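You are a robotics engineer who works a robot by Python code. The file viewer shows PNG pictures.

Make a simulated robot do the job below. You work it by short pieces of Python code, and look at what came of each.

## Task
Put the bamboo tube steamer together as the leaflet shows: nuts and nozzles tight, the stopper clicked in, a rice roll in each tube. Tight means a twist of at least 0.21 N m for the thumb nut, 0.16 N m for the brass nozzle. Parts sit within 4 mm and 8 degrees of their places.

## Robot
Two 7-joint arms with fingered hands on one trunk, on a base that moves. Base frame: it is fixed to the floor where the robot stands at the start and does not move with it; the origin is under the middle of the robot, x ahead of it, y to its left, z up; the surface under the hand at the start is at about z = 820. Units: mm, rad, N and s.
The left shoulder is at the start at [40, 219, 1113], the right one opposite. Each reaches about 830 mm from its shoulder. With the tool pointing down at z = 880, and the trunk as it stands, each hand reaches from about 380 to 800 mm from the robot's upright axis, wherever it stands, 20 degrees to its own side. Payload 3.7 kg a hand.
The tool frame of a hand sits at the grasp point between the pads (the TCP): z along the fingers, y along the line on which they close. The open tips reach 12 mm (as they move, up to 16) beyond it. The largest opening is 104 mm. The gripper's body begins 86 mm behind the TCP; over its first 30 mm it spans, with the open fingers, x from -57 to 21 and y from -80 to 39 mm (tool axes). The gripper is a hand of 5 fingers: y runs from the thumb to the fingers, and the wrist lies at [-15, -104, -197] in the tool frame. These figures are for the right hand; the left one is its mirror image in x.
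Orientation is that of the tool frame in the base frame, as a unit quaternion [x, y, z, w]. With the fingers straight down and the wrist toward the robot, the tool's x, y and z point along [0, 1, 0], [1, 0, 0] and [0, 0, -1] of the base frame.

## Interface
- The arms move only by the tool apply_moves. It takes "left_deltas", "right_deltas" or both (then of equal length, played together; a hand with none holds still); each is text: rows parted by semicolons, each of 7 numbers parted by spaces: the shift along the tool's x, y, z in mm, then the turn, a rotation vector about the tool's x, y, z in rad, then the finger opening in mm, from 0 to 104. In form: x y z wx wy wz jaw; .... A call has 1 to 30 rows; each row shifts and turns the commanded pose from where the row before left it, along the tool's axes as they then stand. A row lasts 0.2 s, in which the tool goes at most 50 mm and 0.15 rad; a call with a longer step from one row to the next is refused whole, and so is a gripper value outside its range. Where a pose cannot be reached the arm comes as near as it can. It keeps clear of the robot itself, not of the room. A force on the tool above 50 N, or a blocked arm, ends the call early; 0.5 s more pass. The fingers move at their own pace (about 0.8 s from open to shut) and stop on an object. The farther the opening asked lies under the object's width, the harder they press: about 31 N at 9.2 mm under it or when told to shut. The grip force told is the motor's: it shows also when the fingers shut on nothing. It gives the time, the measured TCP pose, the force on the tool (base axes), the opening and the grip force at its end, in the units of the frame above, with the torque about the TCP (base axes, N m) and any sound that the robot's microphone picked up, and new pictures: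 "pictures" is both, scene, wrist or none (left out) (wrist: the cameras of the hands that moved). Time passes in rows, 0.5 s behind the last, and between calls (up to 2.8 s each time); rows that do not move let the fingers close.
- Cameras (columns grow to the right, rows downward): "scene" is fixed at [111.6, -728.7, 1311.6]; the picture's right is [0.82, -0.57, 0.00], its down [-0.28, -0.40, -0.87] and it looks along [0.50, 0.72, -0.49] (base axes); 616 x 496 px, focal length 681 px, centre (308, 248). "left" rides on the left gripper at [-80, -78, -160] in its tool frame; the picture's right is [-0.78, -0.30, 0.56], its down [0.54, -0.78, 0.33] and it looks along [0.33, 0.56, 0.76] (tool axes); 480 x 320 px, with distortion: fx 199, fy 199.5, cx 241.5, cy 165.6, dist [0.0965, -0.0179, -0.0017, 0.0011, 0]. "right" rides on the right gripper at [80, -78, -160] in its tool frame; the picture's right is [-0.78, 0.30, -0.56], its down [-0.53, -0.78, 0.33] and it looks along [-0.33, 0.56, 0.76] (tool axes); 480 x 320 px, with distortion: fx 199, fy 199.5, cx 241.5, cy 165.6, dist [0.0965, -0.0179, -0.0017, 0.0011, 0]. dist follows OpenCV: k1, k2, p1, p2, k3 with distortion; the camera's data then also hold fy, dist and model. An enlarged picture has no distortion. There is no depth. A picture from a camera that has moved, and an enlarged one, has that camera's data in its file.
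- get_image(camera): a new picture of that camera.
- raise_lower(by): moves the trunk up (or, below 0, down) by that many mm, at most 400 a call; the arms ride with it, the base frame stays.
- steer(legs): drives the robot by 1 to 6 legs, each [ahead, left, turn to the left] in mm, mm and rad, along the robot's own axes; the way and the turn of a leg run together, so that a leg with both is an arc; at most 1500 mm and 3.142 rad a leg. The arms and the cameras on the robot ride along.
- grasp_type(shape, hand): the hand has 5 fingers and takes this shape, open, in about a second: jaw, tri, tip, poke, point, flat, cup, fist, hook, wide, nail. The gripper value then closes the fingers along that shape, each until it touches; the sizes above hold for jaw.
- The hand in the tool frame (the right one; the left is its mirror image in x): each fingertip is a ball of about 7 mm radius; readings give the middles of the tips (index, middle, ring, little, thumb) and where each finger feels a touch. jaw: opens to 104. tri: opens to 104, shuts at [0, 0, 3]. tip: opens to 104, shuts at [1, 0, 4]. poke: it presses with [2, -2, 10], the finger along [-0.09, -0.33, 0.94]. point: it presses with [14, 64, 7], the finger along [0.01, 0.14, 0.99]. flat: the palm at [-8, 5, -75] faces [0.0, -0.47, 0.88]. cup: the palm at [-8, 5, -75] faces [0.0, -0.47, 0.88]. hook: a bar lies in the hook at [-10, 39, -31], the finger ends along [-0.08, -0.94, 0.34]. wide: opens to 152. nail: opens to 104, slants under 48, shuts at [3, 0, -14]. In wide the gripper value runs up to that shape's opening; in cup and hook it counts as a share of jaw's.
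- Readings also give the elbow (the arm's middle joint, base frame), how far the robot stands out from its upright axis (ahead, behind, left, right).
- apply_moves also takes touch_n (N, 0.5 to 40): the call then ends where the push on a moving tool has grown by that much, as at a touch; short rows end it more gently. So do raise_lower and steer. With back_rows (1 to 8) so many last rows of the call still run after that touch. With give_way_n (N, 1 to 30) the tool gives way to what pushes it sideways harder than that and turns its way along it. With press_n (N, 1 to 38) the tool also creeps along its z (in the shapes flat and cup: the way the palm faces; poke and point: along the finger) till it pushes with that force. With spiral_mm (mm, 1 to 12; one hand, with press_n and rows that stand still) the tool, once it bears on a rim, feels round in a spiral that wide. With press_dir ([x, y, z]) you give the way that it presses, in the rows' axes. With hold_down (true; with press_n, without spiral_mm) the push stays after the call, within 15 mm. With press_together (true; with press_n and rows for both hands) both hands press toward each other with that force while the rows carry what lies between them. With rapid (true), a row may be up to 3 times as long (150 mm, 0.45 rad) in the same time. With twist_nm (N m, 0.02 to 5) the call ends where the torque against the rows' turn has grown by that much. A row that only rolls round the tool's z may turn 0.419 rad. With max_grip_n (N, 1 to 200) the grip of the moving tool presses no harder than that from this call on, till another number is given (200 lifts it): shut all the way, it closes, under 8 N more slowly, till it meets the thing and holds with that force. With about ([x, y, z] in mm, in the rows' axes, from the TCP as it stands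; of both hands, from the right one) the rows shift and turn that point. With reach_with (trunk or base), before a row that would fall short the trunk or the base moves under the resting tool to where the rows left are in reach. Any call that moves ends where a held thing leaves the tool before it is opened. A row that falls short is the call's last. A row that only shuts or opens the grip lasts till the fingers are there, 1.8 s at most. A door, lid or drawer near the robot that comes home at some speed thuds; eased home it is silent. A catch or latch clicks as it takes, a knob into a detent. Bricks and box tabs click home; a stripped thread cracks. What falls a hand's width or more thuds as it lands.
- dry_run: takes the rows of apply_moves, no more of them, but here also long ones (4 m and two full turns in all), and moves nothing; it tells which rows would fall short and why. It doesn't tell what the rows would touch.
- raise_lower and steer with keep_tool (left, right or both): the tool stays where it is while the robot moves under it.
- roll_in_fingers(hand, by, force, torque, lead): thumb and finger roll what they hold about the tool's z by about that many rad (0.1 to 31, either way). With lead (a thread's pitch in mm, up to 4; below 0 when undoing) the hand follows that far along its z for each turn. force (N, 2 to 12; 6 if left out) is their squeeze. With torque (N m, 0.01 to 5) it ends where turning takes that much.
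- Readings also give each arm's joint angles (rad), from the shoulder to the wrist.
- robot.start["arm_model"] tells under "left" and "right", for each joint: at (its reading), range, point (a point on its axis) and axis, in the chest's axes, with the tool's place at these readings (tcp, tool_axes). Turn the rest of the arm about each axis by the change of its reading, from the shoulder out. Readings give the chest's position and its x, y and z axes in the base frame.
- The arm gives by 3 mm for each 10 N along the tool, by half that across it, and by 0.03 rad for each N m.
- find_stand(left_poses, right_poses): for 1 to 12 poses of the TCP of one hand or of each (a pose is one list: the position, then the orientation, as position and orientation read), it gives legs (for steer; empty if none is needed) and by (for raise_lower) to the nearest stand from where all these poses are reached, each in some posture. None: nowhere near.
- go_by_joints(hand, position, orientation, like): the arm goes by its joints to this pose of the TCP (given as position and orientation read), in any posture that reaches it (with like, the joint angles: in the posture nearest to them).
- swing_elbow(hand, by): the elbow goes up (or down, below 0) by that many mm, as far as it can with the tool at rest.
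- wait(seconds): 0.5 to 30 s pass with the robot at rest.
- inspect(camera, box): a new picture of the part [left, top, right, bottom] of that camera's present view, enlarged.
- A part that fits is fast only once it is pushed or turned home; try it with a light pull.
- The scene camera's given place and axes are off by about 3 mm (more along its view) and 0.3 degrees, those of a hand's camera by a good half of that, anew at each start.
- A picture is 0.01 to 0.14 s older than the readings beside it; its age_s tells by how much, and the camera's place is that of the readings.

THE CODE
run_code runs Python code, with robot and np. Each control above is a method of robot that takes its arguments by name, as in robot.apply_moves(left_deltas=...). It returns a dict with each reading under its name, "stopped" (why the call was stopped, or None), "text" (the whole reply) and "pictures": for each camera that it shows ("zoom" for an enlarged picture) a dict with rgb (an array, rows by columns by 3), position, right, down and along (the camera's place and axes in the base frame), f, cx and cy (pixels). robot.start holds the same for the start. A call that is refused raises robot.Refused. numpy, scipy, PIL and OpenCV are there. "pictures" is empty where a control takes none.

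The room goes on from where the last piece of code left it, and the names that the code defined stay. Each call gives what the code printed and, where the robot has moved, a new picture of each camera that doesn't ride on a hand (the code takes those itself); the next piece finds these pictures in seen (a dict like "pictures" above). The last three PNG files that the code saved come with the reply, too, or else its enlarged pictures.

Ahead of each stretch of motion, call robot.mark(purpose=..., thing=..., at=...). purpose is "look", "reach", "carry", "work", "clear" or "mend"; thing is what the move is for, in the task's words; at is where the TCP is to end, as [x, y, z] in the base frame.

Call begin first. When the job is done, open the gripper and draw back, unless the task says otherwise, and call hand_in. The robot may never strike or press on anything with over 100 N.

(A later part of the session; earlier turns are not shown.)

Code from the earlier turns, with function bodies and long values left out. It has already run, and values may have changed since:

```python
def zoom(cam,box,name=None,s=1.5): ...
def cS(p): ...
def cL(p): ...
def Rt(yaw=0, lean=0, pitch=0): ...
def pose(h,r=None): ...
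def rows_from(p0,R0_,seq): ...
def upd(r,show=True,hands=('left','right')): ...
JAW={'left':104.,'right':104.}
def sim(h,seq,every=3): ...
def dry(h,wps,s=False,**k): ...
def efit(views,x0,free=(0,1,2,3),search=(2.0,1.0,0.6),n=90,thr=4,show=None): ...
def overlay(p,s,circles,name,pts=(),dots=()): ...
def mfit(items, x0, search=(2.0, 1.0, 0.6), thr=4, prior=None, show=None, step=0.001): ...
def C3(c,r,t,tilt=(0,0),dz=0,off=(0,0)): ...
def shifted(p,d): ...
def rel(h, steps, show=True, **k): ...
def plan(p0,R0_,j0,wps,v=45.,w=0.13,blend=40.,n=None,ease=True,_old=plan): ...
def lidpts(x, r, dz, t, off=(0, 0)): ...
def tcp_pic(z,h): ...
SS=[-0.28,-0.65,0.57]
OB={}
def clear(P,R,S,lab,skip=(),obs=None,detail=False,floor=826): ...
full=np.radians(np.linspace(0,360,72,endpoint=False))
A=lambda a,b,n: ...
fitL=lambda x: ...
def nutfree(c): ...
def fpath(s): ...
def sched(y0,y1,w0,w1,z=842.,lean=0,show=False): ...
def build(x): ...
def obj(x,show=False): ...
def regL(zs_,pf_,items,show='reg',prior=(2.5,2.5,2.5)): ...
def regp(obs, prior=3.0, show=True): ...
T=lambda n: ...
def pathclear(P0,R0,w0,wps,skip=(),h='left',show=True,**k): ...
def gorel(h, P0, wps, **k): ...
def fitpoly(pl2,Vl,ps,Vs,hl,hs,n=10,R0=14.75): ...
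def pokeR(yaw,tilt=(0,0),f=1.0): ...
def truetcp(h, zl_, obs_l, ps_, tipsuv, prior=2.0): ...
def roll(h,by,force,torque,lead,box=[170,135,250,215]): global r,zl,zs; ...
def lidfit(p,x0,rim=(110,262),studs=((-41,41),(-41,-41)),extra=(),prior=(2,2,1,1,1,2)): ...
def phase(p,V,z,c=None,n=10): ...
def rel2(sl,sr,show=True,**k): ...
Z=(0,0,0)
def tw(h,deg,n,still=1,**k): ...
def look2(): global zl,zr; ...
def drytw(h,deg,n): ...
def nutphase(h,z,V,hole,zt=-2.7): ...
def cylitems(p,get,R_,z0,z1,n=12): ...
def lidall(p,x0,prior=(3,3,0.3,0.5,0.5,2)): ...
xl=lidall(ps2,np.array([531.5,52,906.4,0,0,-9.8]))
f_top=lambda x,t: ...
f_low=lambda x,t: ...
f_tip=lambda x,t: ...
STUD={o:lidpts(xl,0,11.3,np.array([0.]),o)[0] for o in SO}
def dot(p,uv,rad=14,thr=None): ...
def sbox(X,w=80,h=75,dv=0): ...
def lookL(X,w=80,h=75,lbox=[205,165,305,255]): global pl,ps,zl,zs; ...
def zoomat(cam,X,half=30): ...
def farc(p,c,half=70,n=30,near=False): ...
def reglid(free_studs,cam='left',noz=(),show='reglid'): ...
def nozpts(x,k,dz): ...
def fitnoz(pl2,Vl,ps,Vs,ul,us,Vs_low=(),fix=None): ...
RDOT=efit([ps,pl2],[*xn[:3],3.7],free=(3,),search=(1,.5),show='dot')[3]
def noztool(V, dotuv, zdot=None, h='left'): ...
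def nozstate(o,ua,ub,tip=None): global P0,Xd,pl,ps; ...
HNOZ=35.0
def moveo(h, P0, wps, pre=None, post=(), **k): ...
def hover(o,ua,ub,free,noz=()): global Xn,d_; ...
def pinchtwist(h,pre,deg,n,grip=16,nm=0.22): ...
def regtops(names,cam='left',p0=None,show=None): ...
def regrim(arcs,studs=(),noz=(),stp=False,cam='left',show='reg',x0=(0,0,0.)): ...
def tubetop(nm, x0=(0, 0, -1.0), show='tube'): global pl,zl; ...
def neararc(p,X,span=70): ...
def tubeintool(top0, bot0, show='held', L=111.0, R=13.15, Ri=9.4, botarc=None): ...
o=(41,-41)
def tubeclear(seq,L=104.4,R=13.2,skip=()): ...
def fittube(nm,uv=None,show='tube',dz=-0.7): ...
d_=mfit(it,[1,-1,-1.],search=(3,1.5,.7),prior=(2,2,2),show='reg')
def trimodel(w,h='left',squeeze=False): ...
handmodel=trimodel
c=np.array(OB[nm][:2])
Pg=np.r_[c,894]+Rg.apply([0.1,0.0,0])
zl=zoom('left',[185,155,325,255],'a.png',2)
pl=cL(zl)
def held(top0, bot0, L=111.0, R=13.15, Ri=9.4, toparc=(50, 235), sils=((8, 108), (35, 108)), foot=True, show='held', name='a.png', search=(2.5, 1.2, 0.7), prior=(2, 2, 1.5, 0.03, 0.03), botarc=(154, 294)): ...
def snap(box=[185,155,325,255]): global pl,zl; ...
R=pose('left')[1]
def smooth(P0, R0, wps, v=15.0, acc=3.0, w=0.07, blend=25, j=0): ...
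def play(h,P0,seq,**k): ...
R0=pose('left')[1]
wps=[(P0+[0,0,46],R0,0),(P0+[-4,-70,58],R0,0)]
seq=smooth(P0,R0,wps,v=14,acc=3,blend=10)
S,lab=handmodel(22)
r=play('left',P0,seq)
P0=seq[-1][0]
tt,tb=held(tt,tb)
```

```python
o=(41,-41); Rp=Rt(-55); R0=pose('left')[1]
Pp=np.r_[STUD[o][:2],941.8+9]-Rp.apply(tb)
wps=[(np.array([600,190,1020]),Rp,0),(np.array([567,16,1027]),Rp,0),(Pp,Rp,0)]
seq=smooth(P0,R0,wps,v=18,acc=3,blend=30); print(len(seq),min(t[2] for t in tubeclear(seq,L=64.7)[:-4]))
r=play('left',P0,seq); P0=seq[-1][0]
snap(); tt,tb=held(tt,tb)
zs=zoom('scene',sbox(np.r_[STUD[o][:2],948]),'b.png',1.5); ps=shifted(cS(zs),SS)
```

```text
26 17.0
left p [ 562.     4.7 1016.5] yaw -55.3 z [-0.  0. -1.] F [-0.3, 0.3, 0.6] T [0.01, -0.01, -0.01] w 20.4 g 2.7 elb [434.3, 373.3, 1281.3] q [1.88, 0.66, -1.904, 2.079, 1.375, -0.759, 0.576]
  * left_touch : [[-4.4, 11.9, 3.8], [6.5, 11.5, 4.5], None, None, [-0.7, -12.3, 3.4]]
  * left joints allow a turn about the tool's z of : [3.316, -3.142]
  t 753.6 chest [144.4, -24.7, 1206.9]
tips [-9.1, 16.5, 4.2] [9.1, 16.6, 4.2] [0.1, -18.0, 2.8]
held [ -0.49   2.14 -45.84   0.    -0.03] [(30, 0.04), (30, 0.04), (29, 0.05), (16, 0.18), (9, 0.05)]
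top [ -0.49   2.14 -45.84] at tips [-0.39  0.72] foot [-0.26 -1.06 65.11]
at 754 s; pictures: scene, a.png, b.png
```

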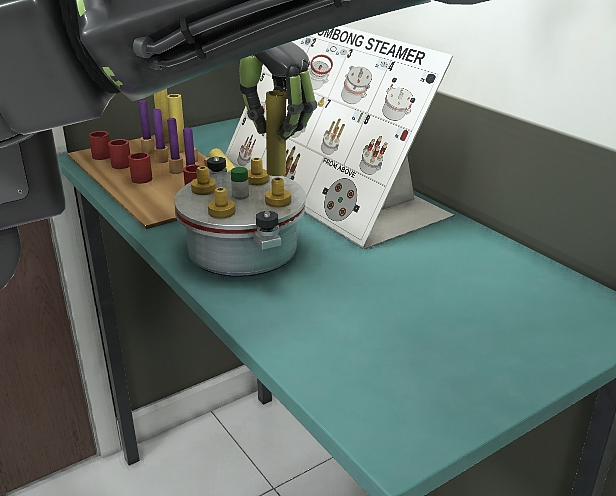

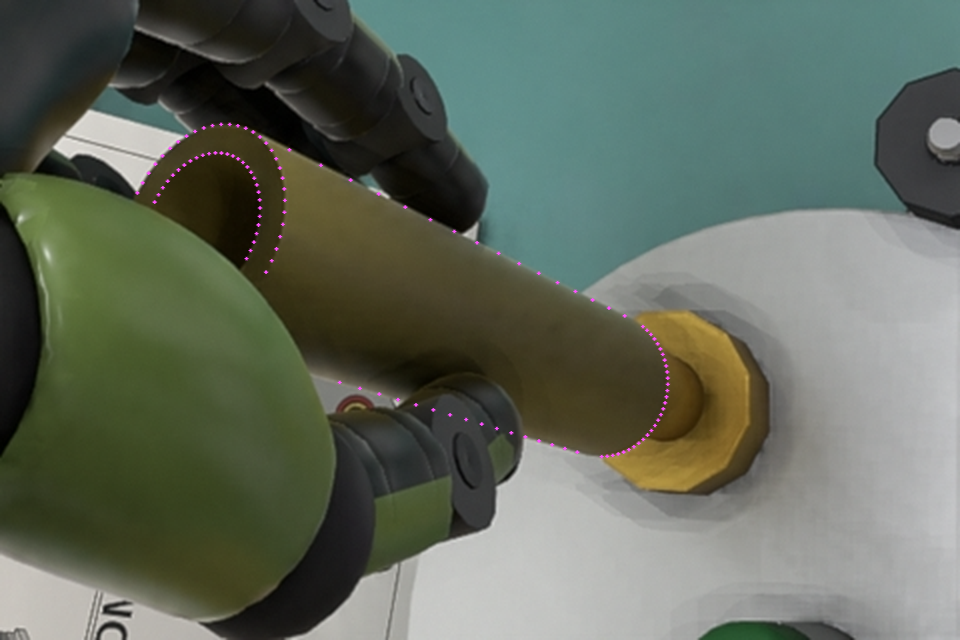

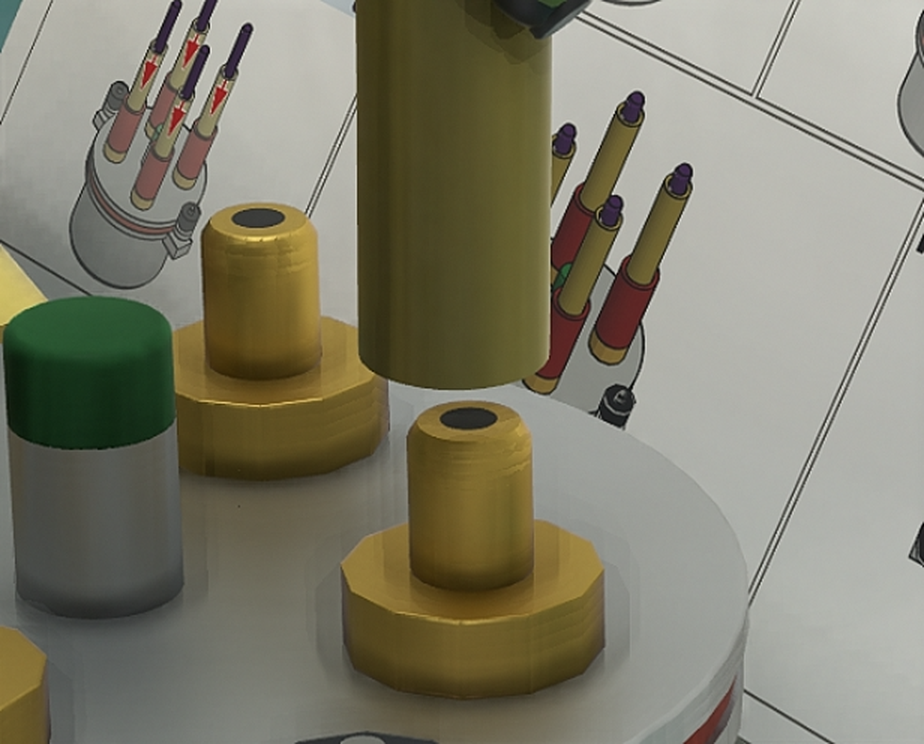

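```python
def footfit(o,noz,stp=True,arcs=(),R=13.15,ztarget=941.8,x0=(0,0,-1),target=None):
    global d_,Pt
    d_=regrim(list(arcs),[],noz=noz,stp=stp,x0=x0); plc=shifted(pl,d_); Pt=tcp_pic(zl,'left')+d_; Rm=pose('left')[1]
    F0=Pt+Rm.apply(tb); ax=Rm.apply(tb-tt); ax/=np.linalg.norm(ax)
    e1=np.cross([0,1,0],ax); e1/=np.linalg.norm(e1); e1=np.array([1,0,0])-ax*ax[0]; e1/=np.linalg.norm(e1); e2=np.cross(e1,ax)
    if e2[1]<0: e2=-e2
    cir=lambda x,t:x+R*(np.outer(np.cos(t),e1)+np.outer(np.sin(t),e2))
    F=mfit([(plc,cir,neararc(plc,F0)),(ps,cir,neararc(ps,F0,80))],F0,search=(2.5,1.2,.6),prior=(2,2,2),show='foot')
    T=STUD[o][:2] if target is None else target
    print('hand-only foot',F0.round(2),'tcp',Pt.round(2),'axis',ax.round(3),'corr',(T-F[:2]).round(2),'gap',round(F[2]-ztarget,1))
    overlay(ps,1.5,[],'b.png',dots=[cir(F,full)],pts=[np.r_[T,ztarget]]); return F,ax
F,ax=footfit(o,[(-41,-41),(-41,41)])
```

```text
reg [ 2.92 -0.15 -1.29] [(36, 0.11), (30, 0.05), (30, 0.02)]
foot [563.07   4.77 951.36] [(30, 0.05), (30, 0.01)]
hand-only foot [564.11   4.66 948.86] tcp [ 565.08    3.85 1013.97] axis [-0.02  0.03 -1.  ] corr [ 1.53 -1.43] gap 9.6
at 754 s; pictures: b.png
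```

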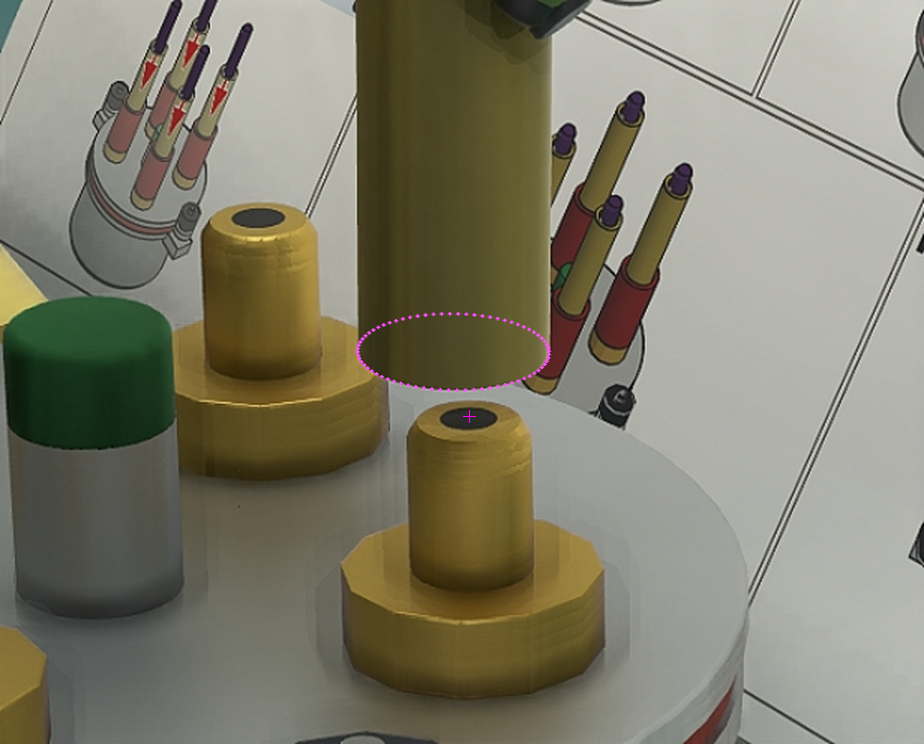

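```python
def putdown(F,ax,T,depth,gap,lever,first=3,step=3.0,touch=1.6,extra=1.5):
    # straighten about the foot, centre it, and go down by gap+depth
    w=np.cross(ax,[0,0,-1.]); shift=np.r_[np.array(T)-F[:2],0]-np.cross(w,ax*lever)
    h0=max(gap-4.0,0); steps=[((shift+[0,0,-h0])/first,w/first)]*first
    rest=gap-h0+depth+extra; n=int(np.ceil((rest-6)/step)); steps+=[((0,0,-2),)]*3+[((0,0,-(rest-6)/n),)]*n
    return rel('left',steps,touch_n=touch)
z0=pose('left')[0][2]
r=putdown(F+[0.15,0,0],ax,STUD[o][:2],22.3,F[2]-941.8-0.3,65); print('went down',z0-pose('left')[0][2]); ft=r['left_fingertips']; print(ft[0],ft[1],ft[4])
snap(); tt,tb=held(tt,tb)
zs=zoom('scene',sbox(np.r_[STUD[o][:2],948]),'b.png',1.5); ps=shifted(cS(zs),SS)
```

```text
left p [561.6   4.7 983.5] yaw -55.3 z [ 0.02 -0.02 -1.  ] F [-0.6, 0.5, 1.0] T [-0.02, -0.02, 0.01] w 20.5 g 2.7 elb [437.2, 377.5, 1259.7] q [1.789, 0.675, -1.927, 2.093, 1.213, -0.709, 0.642]
  * left_touch : [[-5.2, 12.3, 4.8], [6.4, 11.9, 4.3], None, None, [0.1, -11.1, 2.9]]
  * left joints allow a turn about the tool's z of : [3.316, -2.443]
  t 756.8 chest [144.4, -24.7, 1206.9]
went down 33.0
[-9.1, 16.5, 4.2] [9.1, 16.6, 4.2] [0.1, -18.0, 2.8]
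held [ -0.54   2.42 -46.24   0.    -0.03] [(28, 0.06), (26, 0.03), (30, 0.03), (16, 0.13), (13, 0.07)]
top [ -0.54   2.42 -46.24] at tips [-0.41  0.68] foot [-0.25 -1.45 64.69]
at 757 s; pictures: scene, a.png, b.png
```

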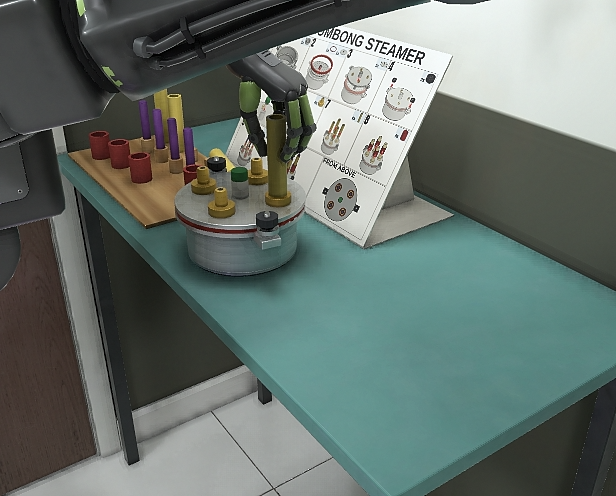

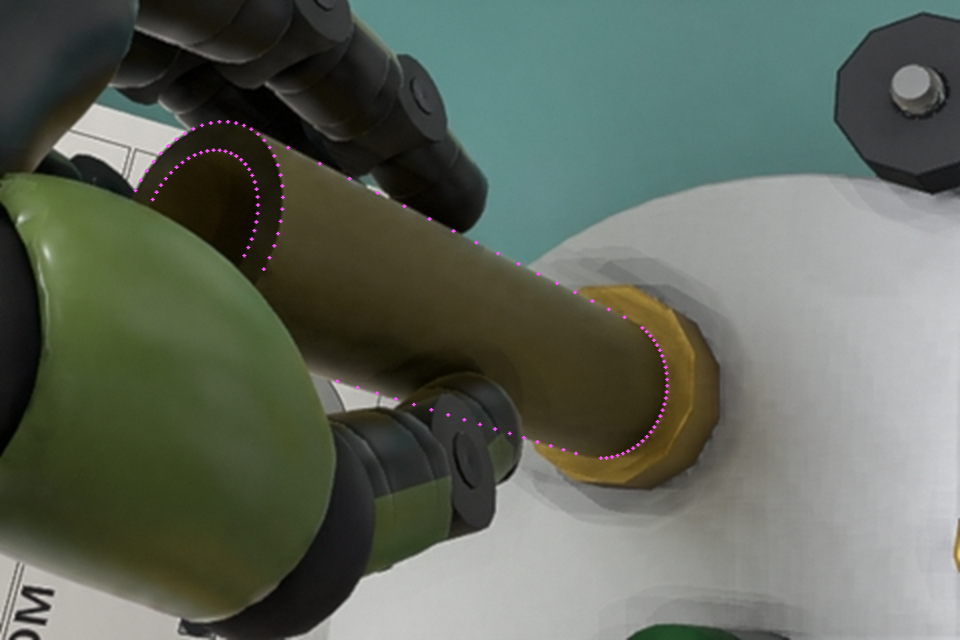

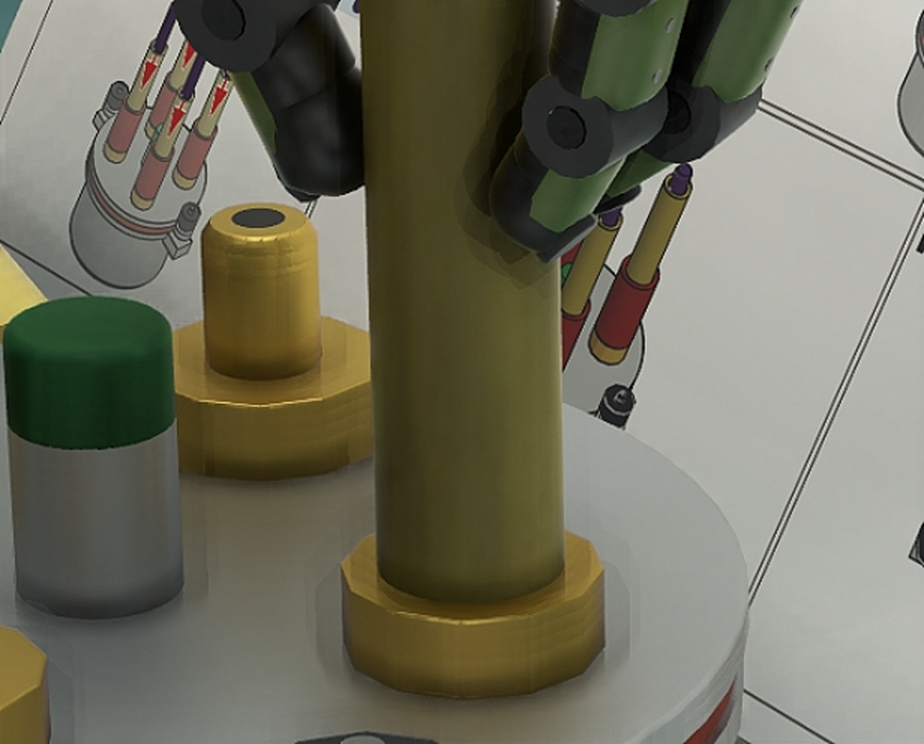

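```python
print(efit([(ps,(170,310))],[*STUD[o][:2],919.5,13.15],free=(0,1),show='foot at flange height'))
OB['B%d%d'%o]=(*STUD[o][:2],13.15,1030.5)
R0=pose('left')[1]; P0=np.r_[STUD[o][:2],919.5]-R0.apply(tb); print(P0)
nm='T3'; c=np.array(OB[nm][:2]); X=np.r_[c,937.]; Rg=Rt(-24); Pg=np.r_[c,891]+Rg.apply([0.5,0,0])
wps=[(P0+[0,0,78],R0,40),(np.array([600,250,1030]),Rt(-38),42),(Pg+[-2,-14,92],Rg,42),(Pg+[0,0,66],Rg,42)]
seq,m=pathclear(P0,R0,40,wps,v=40,blend=20); sim('left',seq)
seq2,m2=pathclear(Pg+[0,0,66],Rg,40,[(Pg,Rg,36)],v=12,show=False,skip=(nm,)); print(m2); sim('left',seq+seq2,every=30)
res=dry('left',wps+[(Pg,Rg,42)],v=40,blend=20)
```

```text
foot at flange height [564.42   3.55 919.5   13.15] n [34] med 0.04 in 0.97
[564.42   3.55 919.5   13.15]
[564.47   3.83 984.21]
[564.5   3.8 999.7] yaw -55 40 [('B41-41', 'ring', 7.3), ('STP', 'thumb', 44.7), ('Z41-41', 'thumb', 50.0)]
[ 564.5    3.8 1030.7] yaw -55 40 [('B41-41', 'thumb', 7.9), ('STP', 'thumb', 74.6), ('Z41-41', 'thumb', 79.7)]
[ 566.7   19.4 1059.9] yaw -54 40 [('B41-41', 'index', 19.6), ('leaflet', 'index', 99.0), ('STP', 'thumb', 102.4)]
[ 572.2   57.4 1055.2] yaw -52 40 [('B41-41', 'index', 22.2), ('leaflet', 'index', 99.0), ('STP', 'thumb', 100.4)]
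[ 577.7   95.4 1050.2] yaw -49 41 [('B41-41', 'index', 52.3), ('Z4141', 'index', 98.8), ('leaflet', 'index', 99.0)]
[ 583.2  133.4 1045.2] yaw -46 41 [('B41-41', 'index', 87.2), ('Z4141', 'index', 95.3), ('leaflet', 'index', 99.0)]
[ 588.7  171.5 1040.3] yaw -44 41 [('leaflet', 'index', 99.0), ('Z4141', 'index', 104.5), ('earA', 'thumb', 104.5)]
[ 594.1  209.5 1035.3] yaw -41 42 [('leaflet', 'index', 99.0), ('earA', 'index', 110.1), ('R1', 'thumb', 117.1)]
[ 599.4  247.4 1029.9] yaw -38 42 [('R1', 'thumb', 96.9), ('leaflet', 'index', 99.0), ('earA', 'index', 121.4)]
[ 603.3  285.  1021.6] yaw -35 42 [('R1', 'thumb', 84.2), ('leaflet', 'thumb', 99.0), ('R2', 'thumb', 100.8)]
[ 606.8  322.5 1012.6] yaw -33 42 [('R2', 'thumb', 78.3), ('R1', 'thumb', 80.3), ('leaflet', 'palm', 99.0)]
[ 610.3  360.  1003.6] yaw -30 42 [('R2', 'thumb', 66.7), ('R3', 'thumb', 81.6), ('R1', 'index', 88.8)]
[613.9 397.5 994.6] yaw -27 42 [('R3', 'thumb', 59.8), ('T3', 'thumb', 63.1), ('R2', 'thumb', 68.4)]
[617.4 434.8 984.9] yaw -25 42 [('T3', 'thumb', 41.0), ('R3', 'thumb', 50.4), ('wall', 'wrist', 57.9)]
[619.5 453.9 968.3] yaw -24 42 [('T3', 'thumb', 24.3), ('wall', 'wrist', 40.1), ('R4', 'thumb', 40.4)]
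[620.4 460.1 957. ] yaw -24 42 [('T3', 'thumb', 15.8), ('R4', 'thumb', 29.2), ('wall', 'wrist', 33.9)]
   0 [ 564.    4. 1000.] e0.0 elb [ 436.  376. 1266.] [ 1.82  0.68 -1.91  2.09  1.28 -0.72  0.61]
   3 [ 572.   57. 1055.] e0.0 elb [ 394.  416. 1287.] [ 1.96  0.85 -1.88  2.1   1.52 -0.8   0.43]
   6 [ 589.  171. 1040.] e0.0 elb [ 325.  472. 1259.] [ 1.96  1.14 -1.93  2.07  1.59 -0.84  0.19]
   9 [ 603.  285. 1022.] e0.0 elb [ 269.  497. 1234.] [ 1.94  1.35 -1.96  1.93  1.68 -0.87 -0.07]
   12 [614. 398. 995.] e0.0 elb [ 240.  505. 1219.] [ 1.9   1.45 -1.98  1.68  1.8  -0.86 -0.34]
   15 [620. 460. 957.] e0.0 elb [ 244.  504. 1214.] [ 1.81  1.44 -2.02  1.48  1.96 -0.78 -0.56]
8.6
   0 [ 564.    4. 1000.] e0.0 elb [ 436.  376. 1266.] [ 1.82  0.68 -1.91  2.09  1.28 -0.72  0.61]
   23 [620. 460. 891.] e0.0 elb [ 262.  500. 1205.] [ 1.65  1.38 -2.07  1.41  2.1  -0.59 -0.7 ]
18 rows: every row is in reach
at 757 s; pictures: scene
```

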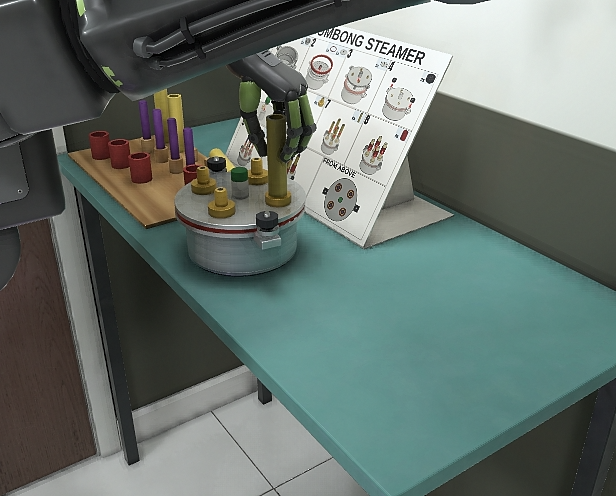

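```python
robot.mark(purpose='reach',thing='bamboo tube',at=Pg.round(1).tolist())
wps[0]=(P0+[0,0,86],R0,40)
r=moveo('left',P0,wps,pre=40,v=40,blend=18)
zl=zoom('left',[205,165,325,255],'a.png',2); pl=cL(zl)
zs=zoom('scene',sbox(np.r_[STUD[o][:2],975],110,110),'b.png',1.5)
```

```text
left p [617.  461.2 957.2] yaw -23.7 z [-0. -0. -1.] F [-0.5, 0.6, 0.1] T [0.01, 0.01, -0.02] w 41.6 g 0.0 elb [238.7, 507.3, 1210.3] q [1.702, 1.456, -1.902, 1.501, 1.916, -0.785, -0.529]
  * left joints allow a turn about the tool's z of : [1.571, -3.665]
  t 762.1 chest [144.3, -23.2, 1211.9]
at 762 s; pictures: scene, a.png, b.png
```

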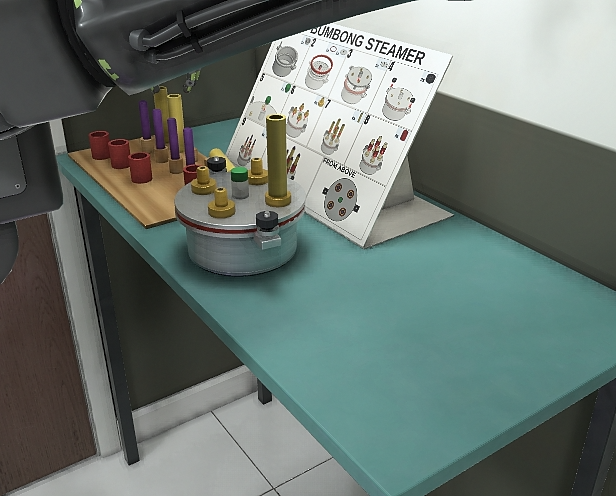

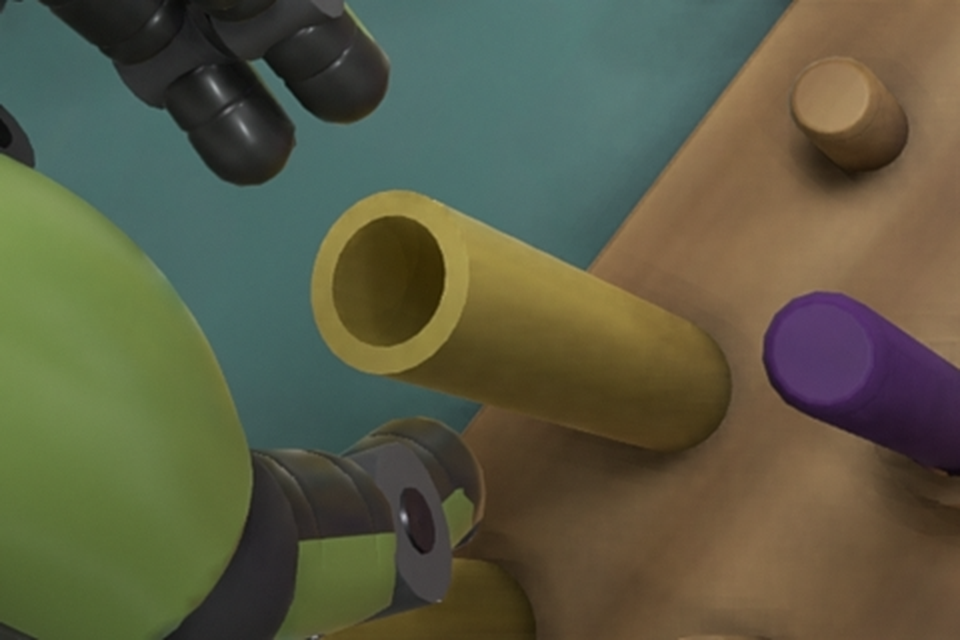

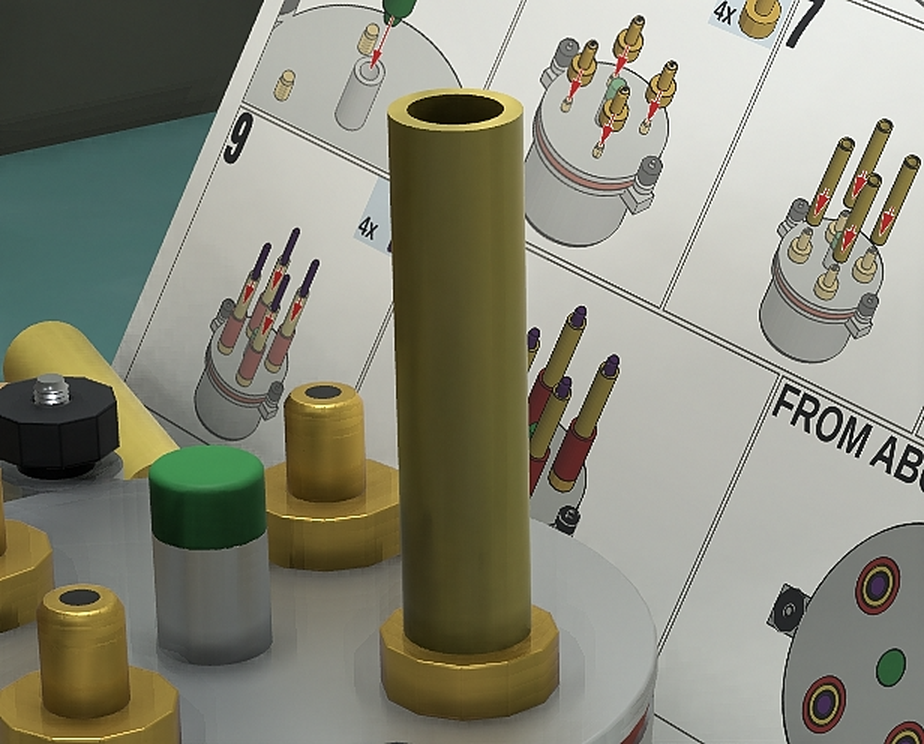

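```python
P0,x=fittube(nm,(390,282)); print(P0)
Pg=np.r_[c,891]+Rg.apply([0.5,-0.1,0])
r=moveo('left',P0,[(Pg+[0,0,54],Rg,40),(Pg,Rg,35)],v=14,blend=8)
snap(); tt,tb=held((-0.5,0,-46),(-0.5,0)); print(r['left_fingertips'])
```

```text
tube [-0.11  1.64 -1.12] [(33, 0.03), (36, 0.02), (30, 0.05)]
[617.58 461.21 953.98]
left p [619.8 461.8 892.3] yaw -24.1 z [ 0.  0. -1.] F [0.1, -0.5, 0.7] T [-0.01, 0.0, 0.03] w 36.4 g 0.1 elb [256.0, 504.4, 1202.2] q [1.534, 1.393, -1.927, 1.429, 2.03, -0.611, -0.663]
  * left joints allow a turn about the tool's z of : [1.396, -0.175]
  t 763.8 chest [144.5, -23.2, 1211.9]
held [ -1.33  -0.07 -44.98  -0.    -0.  ] [(28, 0.06), (28, 0.03), (22, 0.05), (16, 0.13), (14, 0.19)]
top [ -1.33  -0.07 -44.98] at tips [-1.42 -0.12] foot [-1.54 -0.19 66.02]
[[-8.8, 24.7, 4.2], [8.6, 23.9, 4.6], [24.5, -6.9, -55.3], [35.4, -7.6, -61.5], [-0.1, -26.1, 2.7]]
at 764 s; pictures: scene, a.png
```

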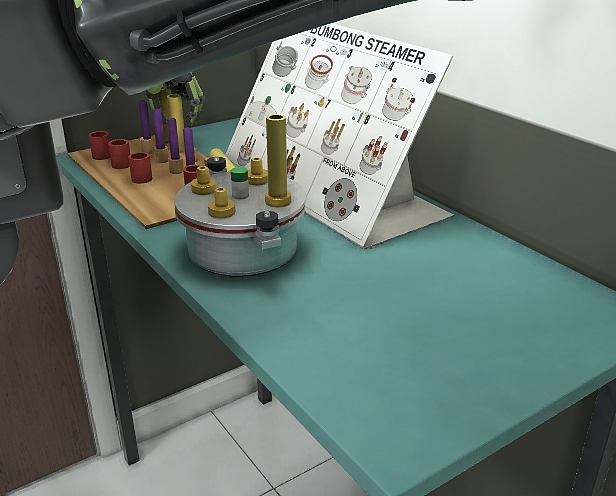

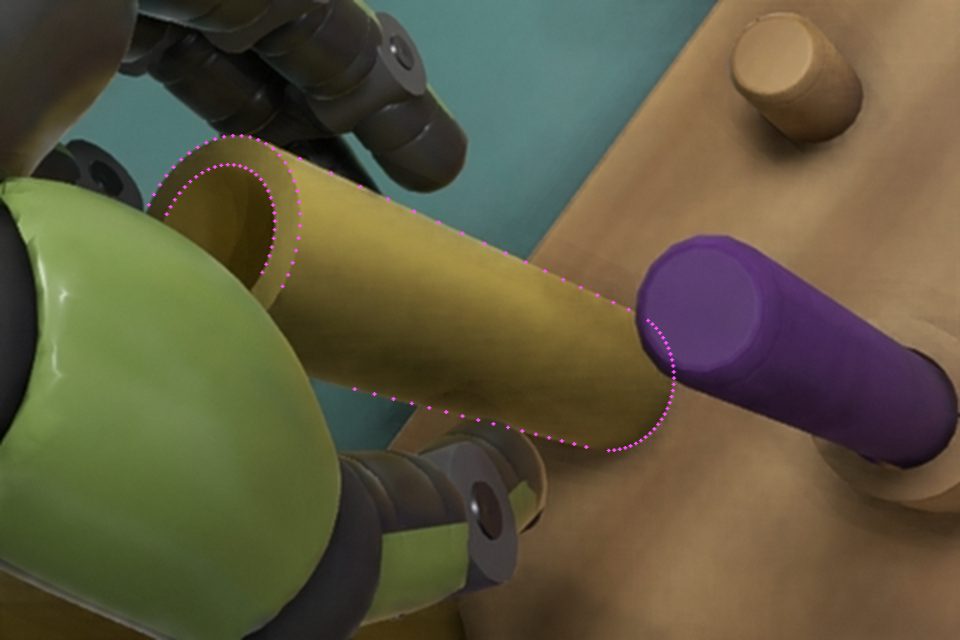

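```python
R=pose('left')[1]
r=rel('left',[(R.apply([-0.8,0,0]),None,35),(Z,None,35),(Z,None,0),(Z,None,0)],max_grip_n=2.5); ft=r['left_fingertips']; print(ft[0],ft[1],ft[4])
snap(); tt,tb=held(tt+[0.8,0,0],tb+[0.8,0,0])
R0=pose('left')[1]; P0=np.r_[c,826]-R0.apply(tb); OB['P3']=(*c,8.6,853); OB.pop('T3')
o=(-41,-41); Rp=Rt(-55); Pp=np.r_[STUD[o][:2],941.8+9]-Rp.apply(tb)
wps=[(P0+[0,0,50],R0,0,12),(np.array([612,330,975]),Rt(-40),0,50),(np.array([560,190,1022]),Rp,0,50),(np.array([490,28,1028]),Rp,0,15),(Pp,Rp,0)]
seq=smooth(P0,R0,wps,v=22,acc=3); print(len(seq),tubeclear(seq,L=66,skip=('P3',)))
S,lab=handmodel(22); print([clear(P,R,S,lab,detail=True)[0] for P,R,j in seq]); sim('left',seq,every=5)
```

```text
left p [620.5 460.6 892.6] yaw -24.1 z [ 0.  0. -1.] F [0.2, -0.2, 0.3] T [0.0, -0.01, 0.01] w 21.1 g 2.4 elb [256.0, 504.4, 1202.2] q [1.534, 1.393, -1.927, 1.431, 2.025, -0.609, -0.658]
  * left_mean force : [0.32, 0.14, 0.12]
  * left_touch : [[-4.8, 10.1, 3.9], [5.1, 12.4, 4.3], None, None, [-1.1, -13.4, 2.5]]
  * right_mean force : [0.07, -0.06, 0.03]
  * left joints allow a turn about the tool's z of : [1.396, -0.175]
  t 765.7 chest [144.4, -23.3, 1211.9]
[-8.9, 15.9, 4.2] [7.1, 15.9, 4.3] [-0.4, -18.8, 2.3]
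held [ -2.11  -0.72 -46.44   0.02   0.  ] [(28, 0.06), (26, 0.02), (20, 0.08), (16, 0.13), (11, 0.12)]
top [ -2.11  -0.72 -46.44] at tips [-1.3  -0.71] foot [-0.31 -0.7  64.55]
32 [('floor', 'held', 1.8), ('floor', 'held', 6.8), ('floor', 'held', 14.3), ('floor', 'held', 24.8), ('H3', 'held', 34.3), ('R3', 'held', 33.3), ('R3', 'held', 27.8), ('R3', 'held', 29.4), ('R2', 'held', 31.6), ('R2', 'held', 23.4), ('R2', 'held', 23.1), ('R1', 'held', 26.6), ('R1', 'held', 13.4), ('R1', 'held', 7.9), ('R1', 'held', 15.1), ('R1', 'held', 31.3), ('R1', 'held', 50.0), ('earA', 'held', 43.8), ('earA', 'held', 30.4), ('earA', 'held', 26.4), ('earA', 'held', 28.6), ('earA', 'held', 29.7), ('Z-4141', 'held', 25.2), ('Z-4141', 'held', 18.1), ('STP', 'held', 18.5), ('STP', 'held', 15.9), ('STP', 'held', 18.2), ('Z-41-41', 'held', 19.5), ('Z-41-41', 'held', 16.0), ('Z-41-41', 'held', 11.9), ('Z-41-41', 'held', 8.4), ('Z-41-41', 'held', 7.3)]
[('T4', 'little', 9.7), ('T4', 'little', 11.0), ('T4', 'little', 15.0), ('R4', 'thumb', 19.6), ('R4', 'thumb', 24.0), ('R3', 'thumb', 30.5), ('R3', 'thumb', 23.8), ('R3', 'thumb', 25.6), ('R3', 'thumb', 35.7), ('R2', 'thumb', 34.5), ('R2', 'thumb', 36.1), ('R2', 'thumb', 44.2), ('R1', 'thumb', 48.0), ('R1', 'thumb', 50.4), ('R1', 'thumb', 57.0), ('R1', 'thumb', 67.6), ('R1', 'thumb', 81.8), ('earA', 'index', 81.3), ('earA', 'index', 79.8), ('earA', 'index', 81.9), ('earA', 'index', 84.1), ('Z-4141', 'index', 81.1), ('B41-41', 'index', 68.1), ('B41-41', 'index', 53.9), ('B41-41', 'middle', 40.9), ('B41-41', 'middle', 31.1), ('B41-41', 'middle', 27.0), ('B41-41', 'middle', 27.1), ('B41-41', 'middle', 28.7), ('B41-41', 'ring', 28.7), ('B41-41', 'ring', 27.3), ('B41-41', 'ring', 26.9)]
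   0 [621. 459. 892.] e0.0 elb [ 261.  502. 1202.] [ 1.52  1.38 -1.93  1.42  2.05 -0.61 -0.67]
   5 [620. 452. 942.] e0.0 elb [ 247.  505. 1211.] [ 1.64  1.43 -1.89  1.49  1.94 -0.74 -0.56]
   10 [613. 352. 969.] e0.0 elb [ 259.  502. 1217.] [ 1.7   1.39 -1.87  1.72  1.83 -0.8  -0.45]
   15 [ 584.  255. 1000.] e0.0 elb [ 277.  497. 1226.] [ 1.77  1.33 -1.85  1.96  1.75 -0.85 -0.29]
   20 [ 546.  158. 1023.] e0.0 elb [ 316.  481. 1241.] [ 1.82  1.19 -1.83  2.17  1.62 -0.85  0.01]
   25 [ 505.   63. 1027.] e0.0 elb [ 381.  438. 1260.] [ 1.83  0.94 -1.82  2.34  1.33 -0.86  0.55]
   30 [ 485.   18. 1016.] e0.1 elb [ 419.  401. 1261.] [ 1.79  0.78 -1.8   2.37  1.17 -0.91  0.81]
   31 [ 484.   17. 1015.] e0.0 elb [ 420.  400. 1260.] [ 1.79  0.77 -1.8   2.37  1.16 -0.91  0.82]
at 766 s; pictures: scene, a.png
```

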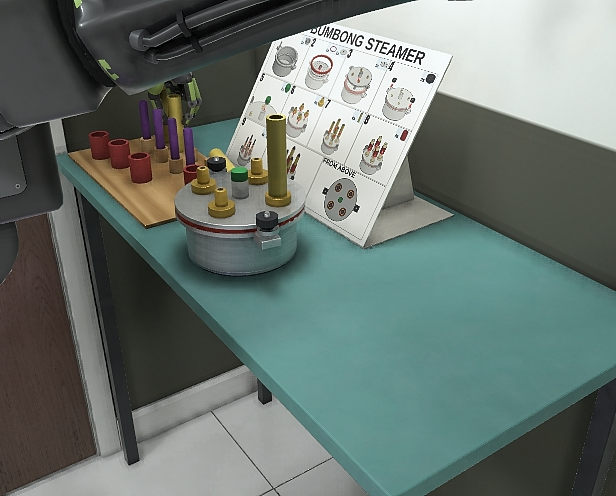

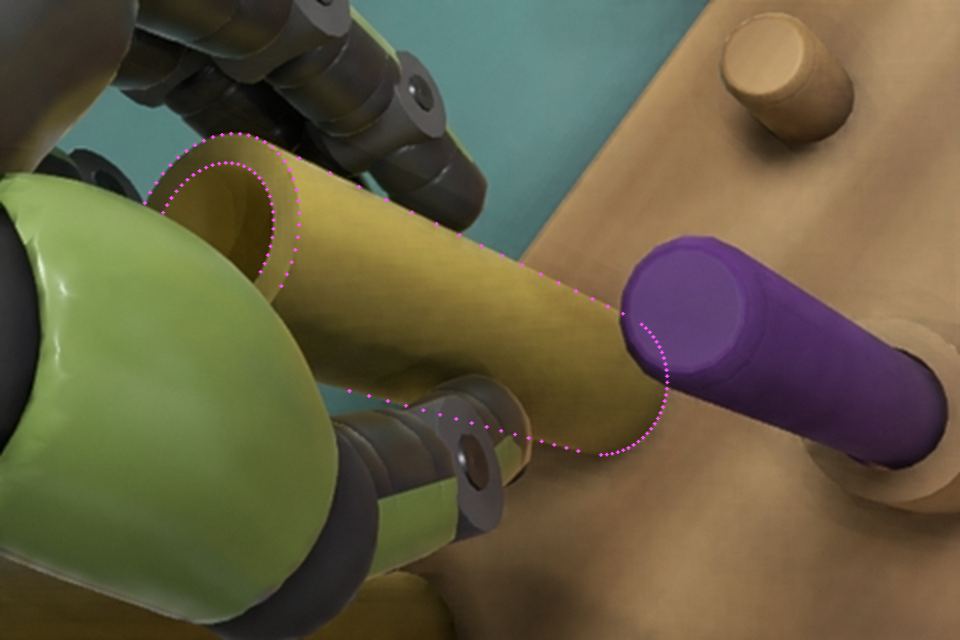

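```python
wps=[(P0+[0,0,50],R0,0,12),(np.array([618,290,990]),Rt(-42),0,50),(np.array([565,180,1024]),Rp,0,50),(np.array([490,28,1028]),Rp,0,15),(Pp,Rp,0)]
seq=smooth(P0,R0,wps,v=24,acc=3.3); tc=tubeclear(seq,L=66,skip=('P3',)); print(len(seq),min(t[2] for t in tc[4:-4]))
assert len(seq)<=30
robot.mark(purpose='carry',thing='bamboo tube',at=[*STUD[o][:2].round(1).tolist(),984])
r=play('left',P0,seq); P0=seq[-1][0]
snap(); tt,tb=held(tt,tb)
zs=zoom('scene',sbox(np.r_[STUD[o][:2],948]),'b.png',1.5); ps=shifted(cS(zs),SS)
```

```text
30 15.5
left p [ 482.3   16.9 1017.9] yaw -55.2 z [ 0.  0. -1.] F [-0.3, -0.1, 0.2] T [0.02, 0.02, 0.02] w 20.1 g 1.9 elb [418.6, 398.9, 1263.0] q [1.81, 0.77, -1.808, 2.386, 1.171, -0.911, 0.824]
  * left_touch : [[-5.2, 11.3, 3.9], [5.8, 10.8, 4.0], None, None, [0.3, -13.9, 2.6]]
  * left joints allow a turn about the tool's z of : [3.84, -2.094]
  t 772.6 chest [143.9, -24.9, 1212.1]
tips [-8.9, 15.9, 4.2] [8.7, 16.2, 4.9] [-0.4, -18.8, 2.3]
held [ -1.57  -0.4  -45.78   0.01  -0.  ] [(28, 0.04), (30, 0.02), (29, 0.05), (15, 0.04), (11, 0.02)]
top [ -1.57  -0.4  -45.78] at tips [-0.92 -0.42] foot [-0.11 -0.45 65.21]
at 773 s; pictures: scene, a.png, b.png
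```

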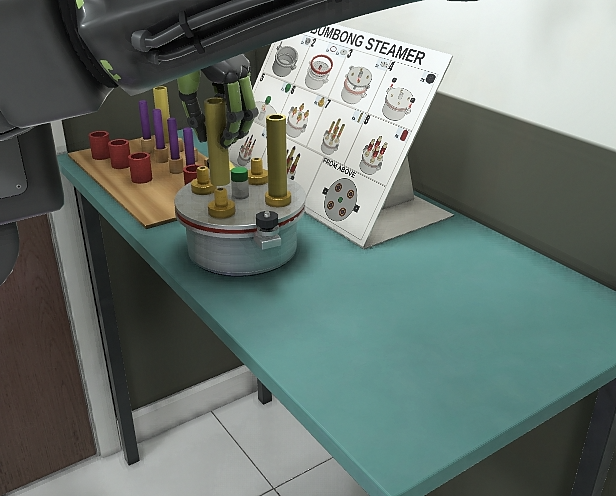

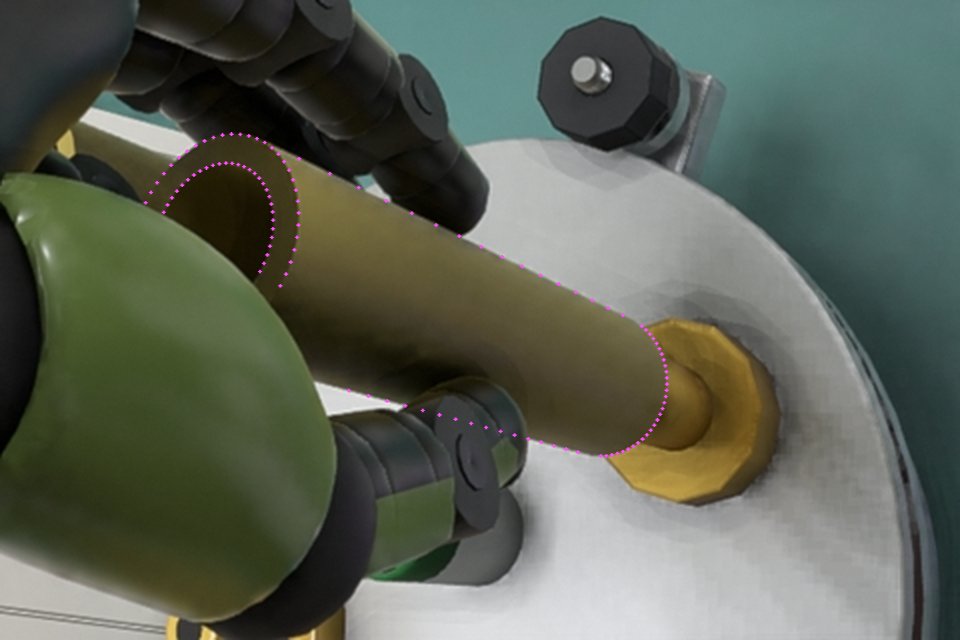

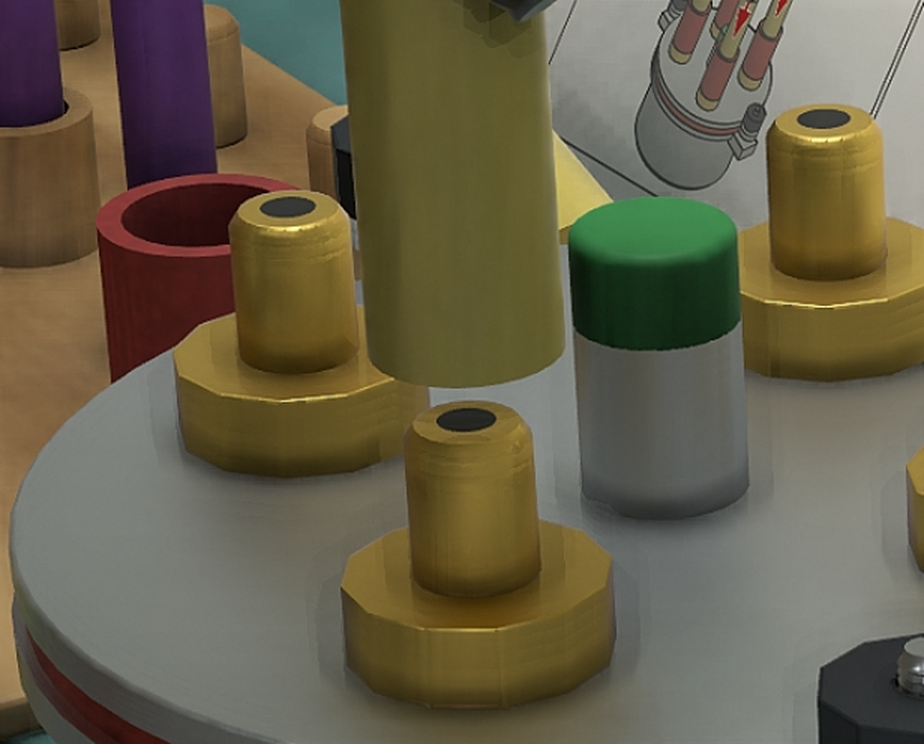

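```python
def regnoz(o,noz=(),arcs=(),stp=False,x0=(1.5,0,-1.5),tops=(),show='reg'):
    # the left camera's offset, from the flange under the hand and other marks on the lid
    it=[]; Xf=np.r_[STUD[o][:2],919.5]
    if o is not None: it+=[((lambda x:shifted(pl,x)),lambda x,t:C3(Xf,18.0,t,(0,0),0),neararc(pl,Xf,85)),((lambda x:shifted(pl,x)),lambda x,t:C3(Xf,18.0,t,(0,0),-12.6),neararc(pl,Xf,70))]
    for a,b in arcs:
        p=zoomat('left',lidpts(xl,92.6,0,np.radians([(a+b)/2]))[0],45)
        if p is not None: it.append(((lambda x,p=p:shifted(p,x)),lambda x,t:lidpts(xl,92.6,0,t),A(a,b,30)))
    for k in noz:
        p=zoomat('left',STUD[k]+[0,0,24],20)
        if p is not None: it.append(((lambda x,p=p:shifted(p,x)),lambda x,t,k=k:lidpts(xl,RDOT,HNOZ,t,k),full[::2]))
    return mfit(it,list(x0),search=(3,1.5,.7),prior=(2,2,2),show=show)
def footfit(o,R=13.15,ztarget=941.8,target=None,**k):
    global d_,Pt
    d_=regnoz(o,**k); plc=shifted(pl,d_); Pt=tcp_pic(zl,'left')+d_; Rm=pose('left')[1]
    F0=Pt+Rm.apply(tb); ax=Rm.apply(tb-tt); ax/=np.linalg.norm(ax)
    e1=np.array([1,0,0])-ax*ax[0]; e1/=np.linalg.norm(e1); e2=np.cross(e1,ax)
    if e2[1]<0: e2=-e2
    cir=lambda x,t:x+R*(np.outer(np.cos(t),e1)+np.outer(np.sin(t),e2))
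    F=mfit([(plc,cir,neararc(plc,F0)),(ps,cir,neararc(ps,F0,80))],F0,search=(2.5,1.2,.6),prior=(2,2,2),show='foot')
    T=STUD[o][:2] if target is None else target
    print('hand-only foot',F0.round(2),'tcp',Pt.round(2),'axis x100',(ax*100).round(1),'corr',(T-F[:2]).round(2),'gap',round(F[2]-ztarget,1))
    overlay(ps,1.5,[],'b.png',dots=[cir(F,full)],pts=[np.r_[T,ztarget]]); overlay(plc,2,[],'a.png',dots=[cir(F,full),C3(np.r_[STUD[o][:2],919.5],18,full,(0,0),0)]); return F,ax
F,ax=footfit(o,noz=[(-41,41)],arcs=[(-150,-110),(160,210)])
```

```text
reg [ 1.73 -0.91 -1.34] [(30, 0.08), (26, 0.16), (29, 0.21), (23, 0.33), (36, 0.09)]
foot [484.46  17.42 952.03] [(28, 0.06), (30, 0.02)]
hand-only foot [485.13  17.32 950.53] tcp [ 485.43   16.73 1015.74] axis x100 [   1.1    1.2 -100. ] corr [-0.65 -0.01] gap 10.2
at 773 s; pictures: b.png, a.png
```

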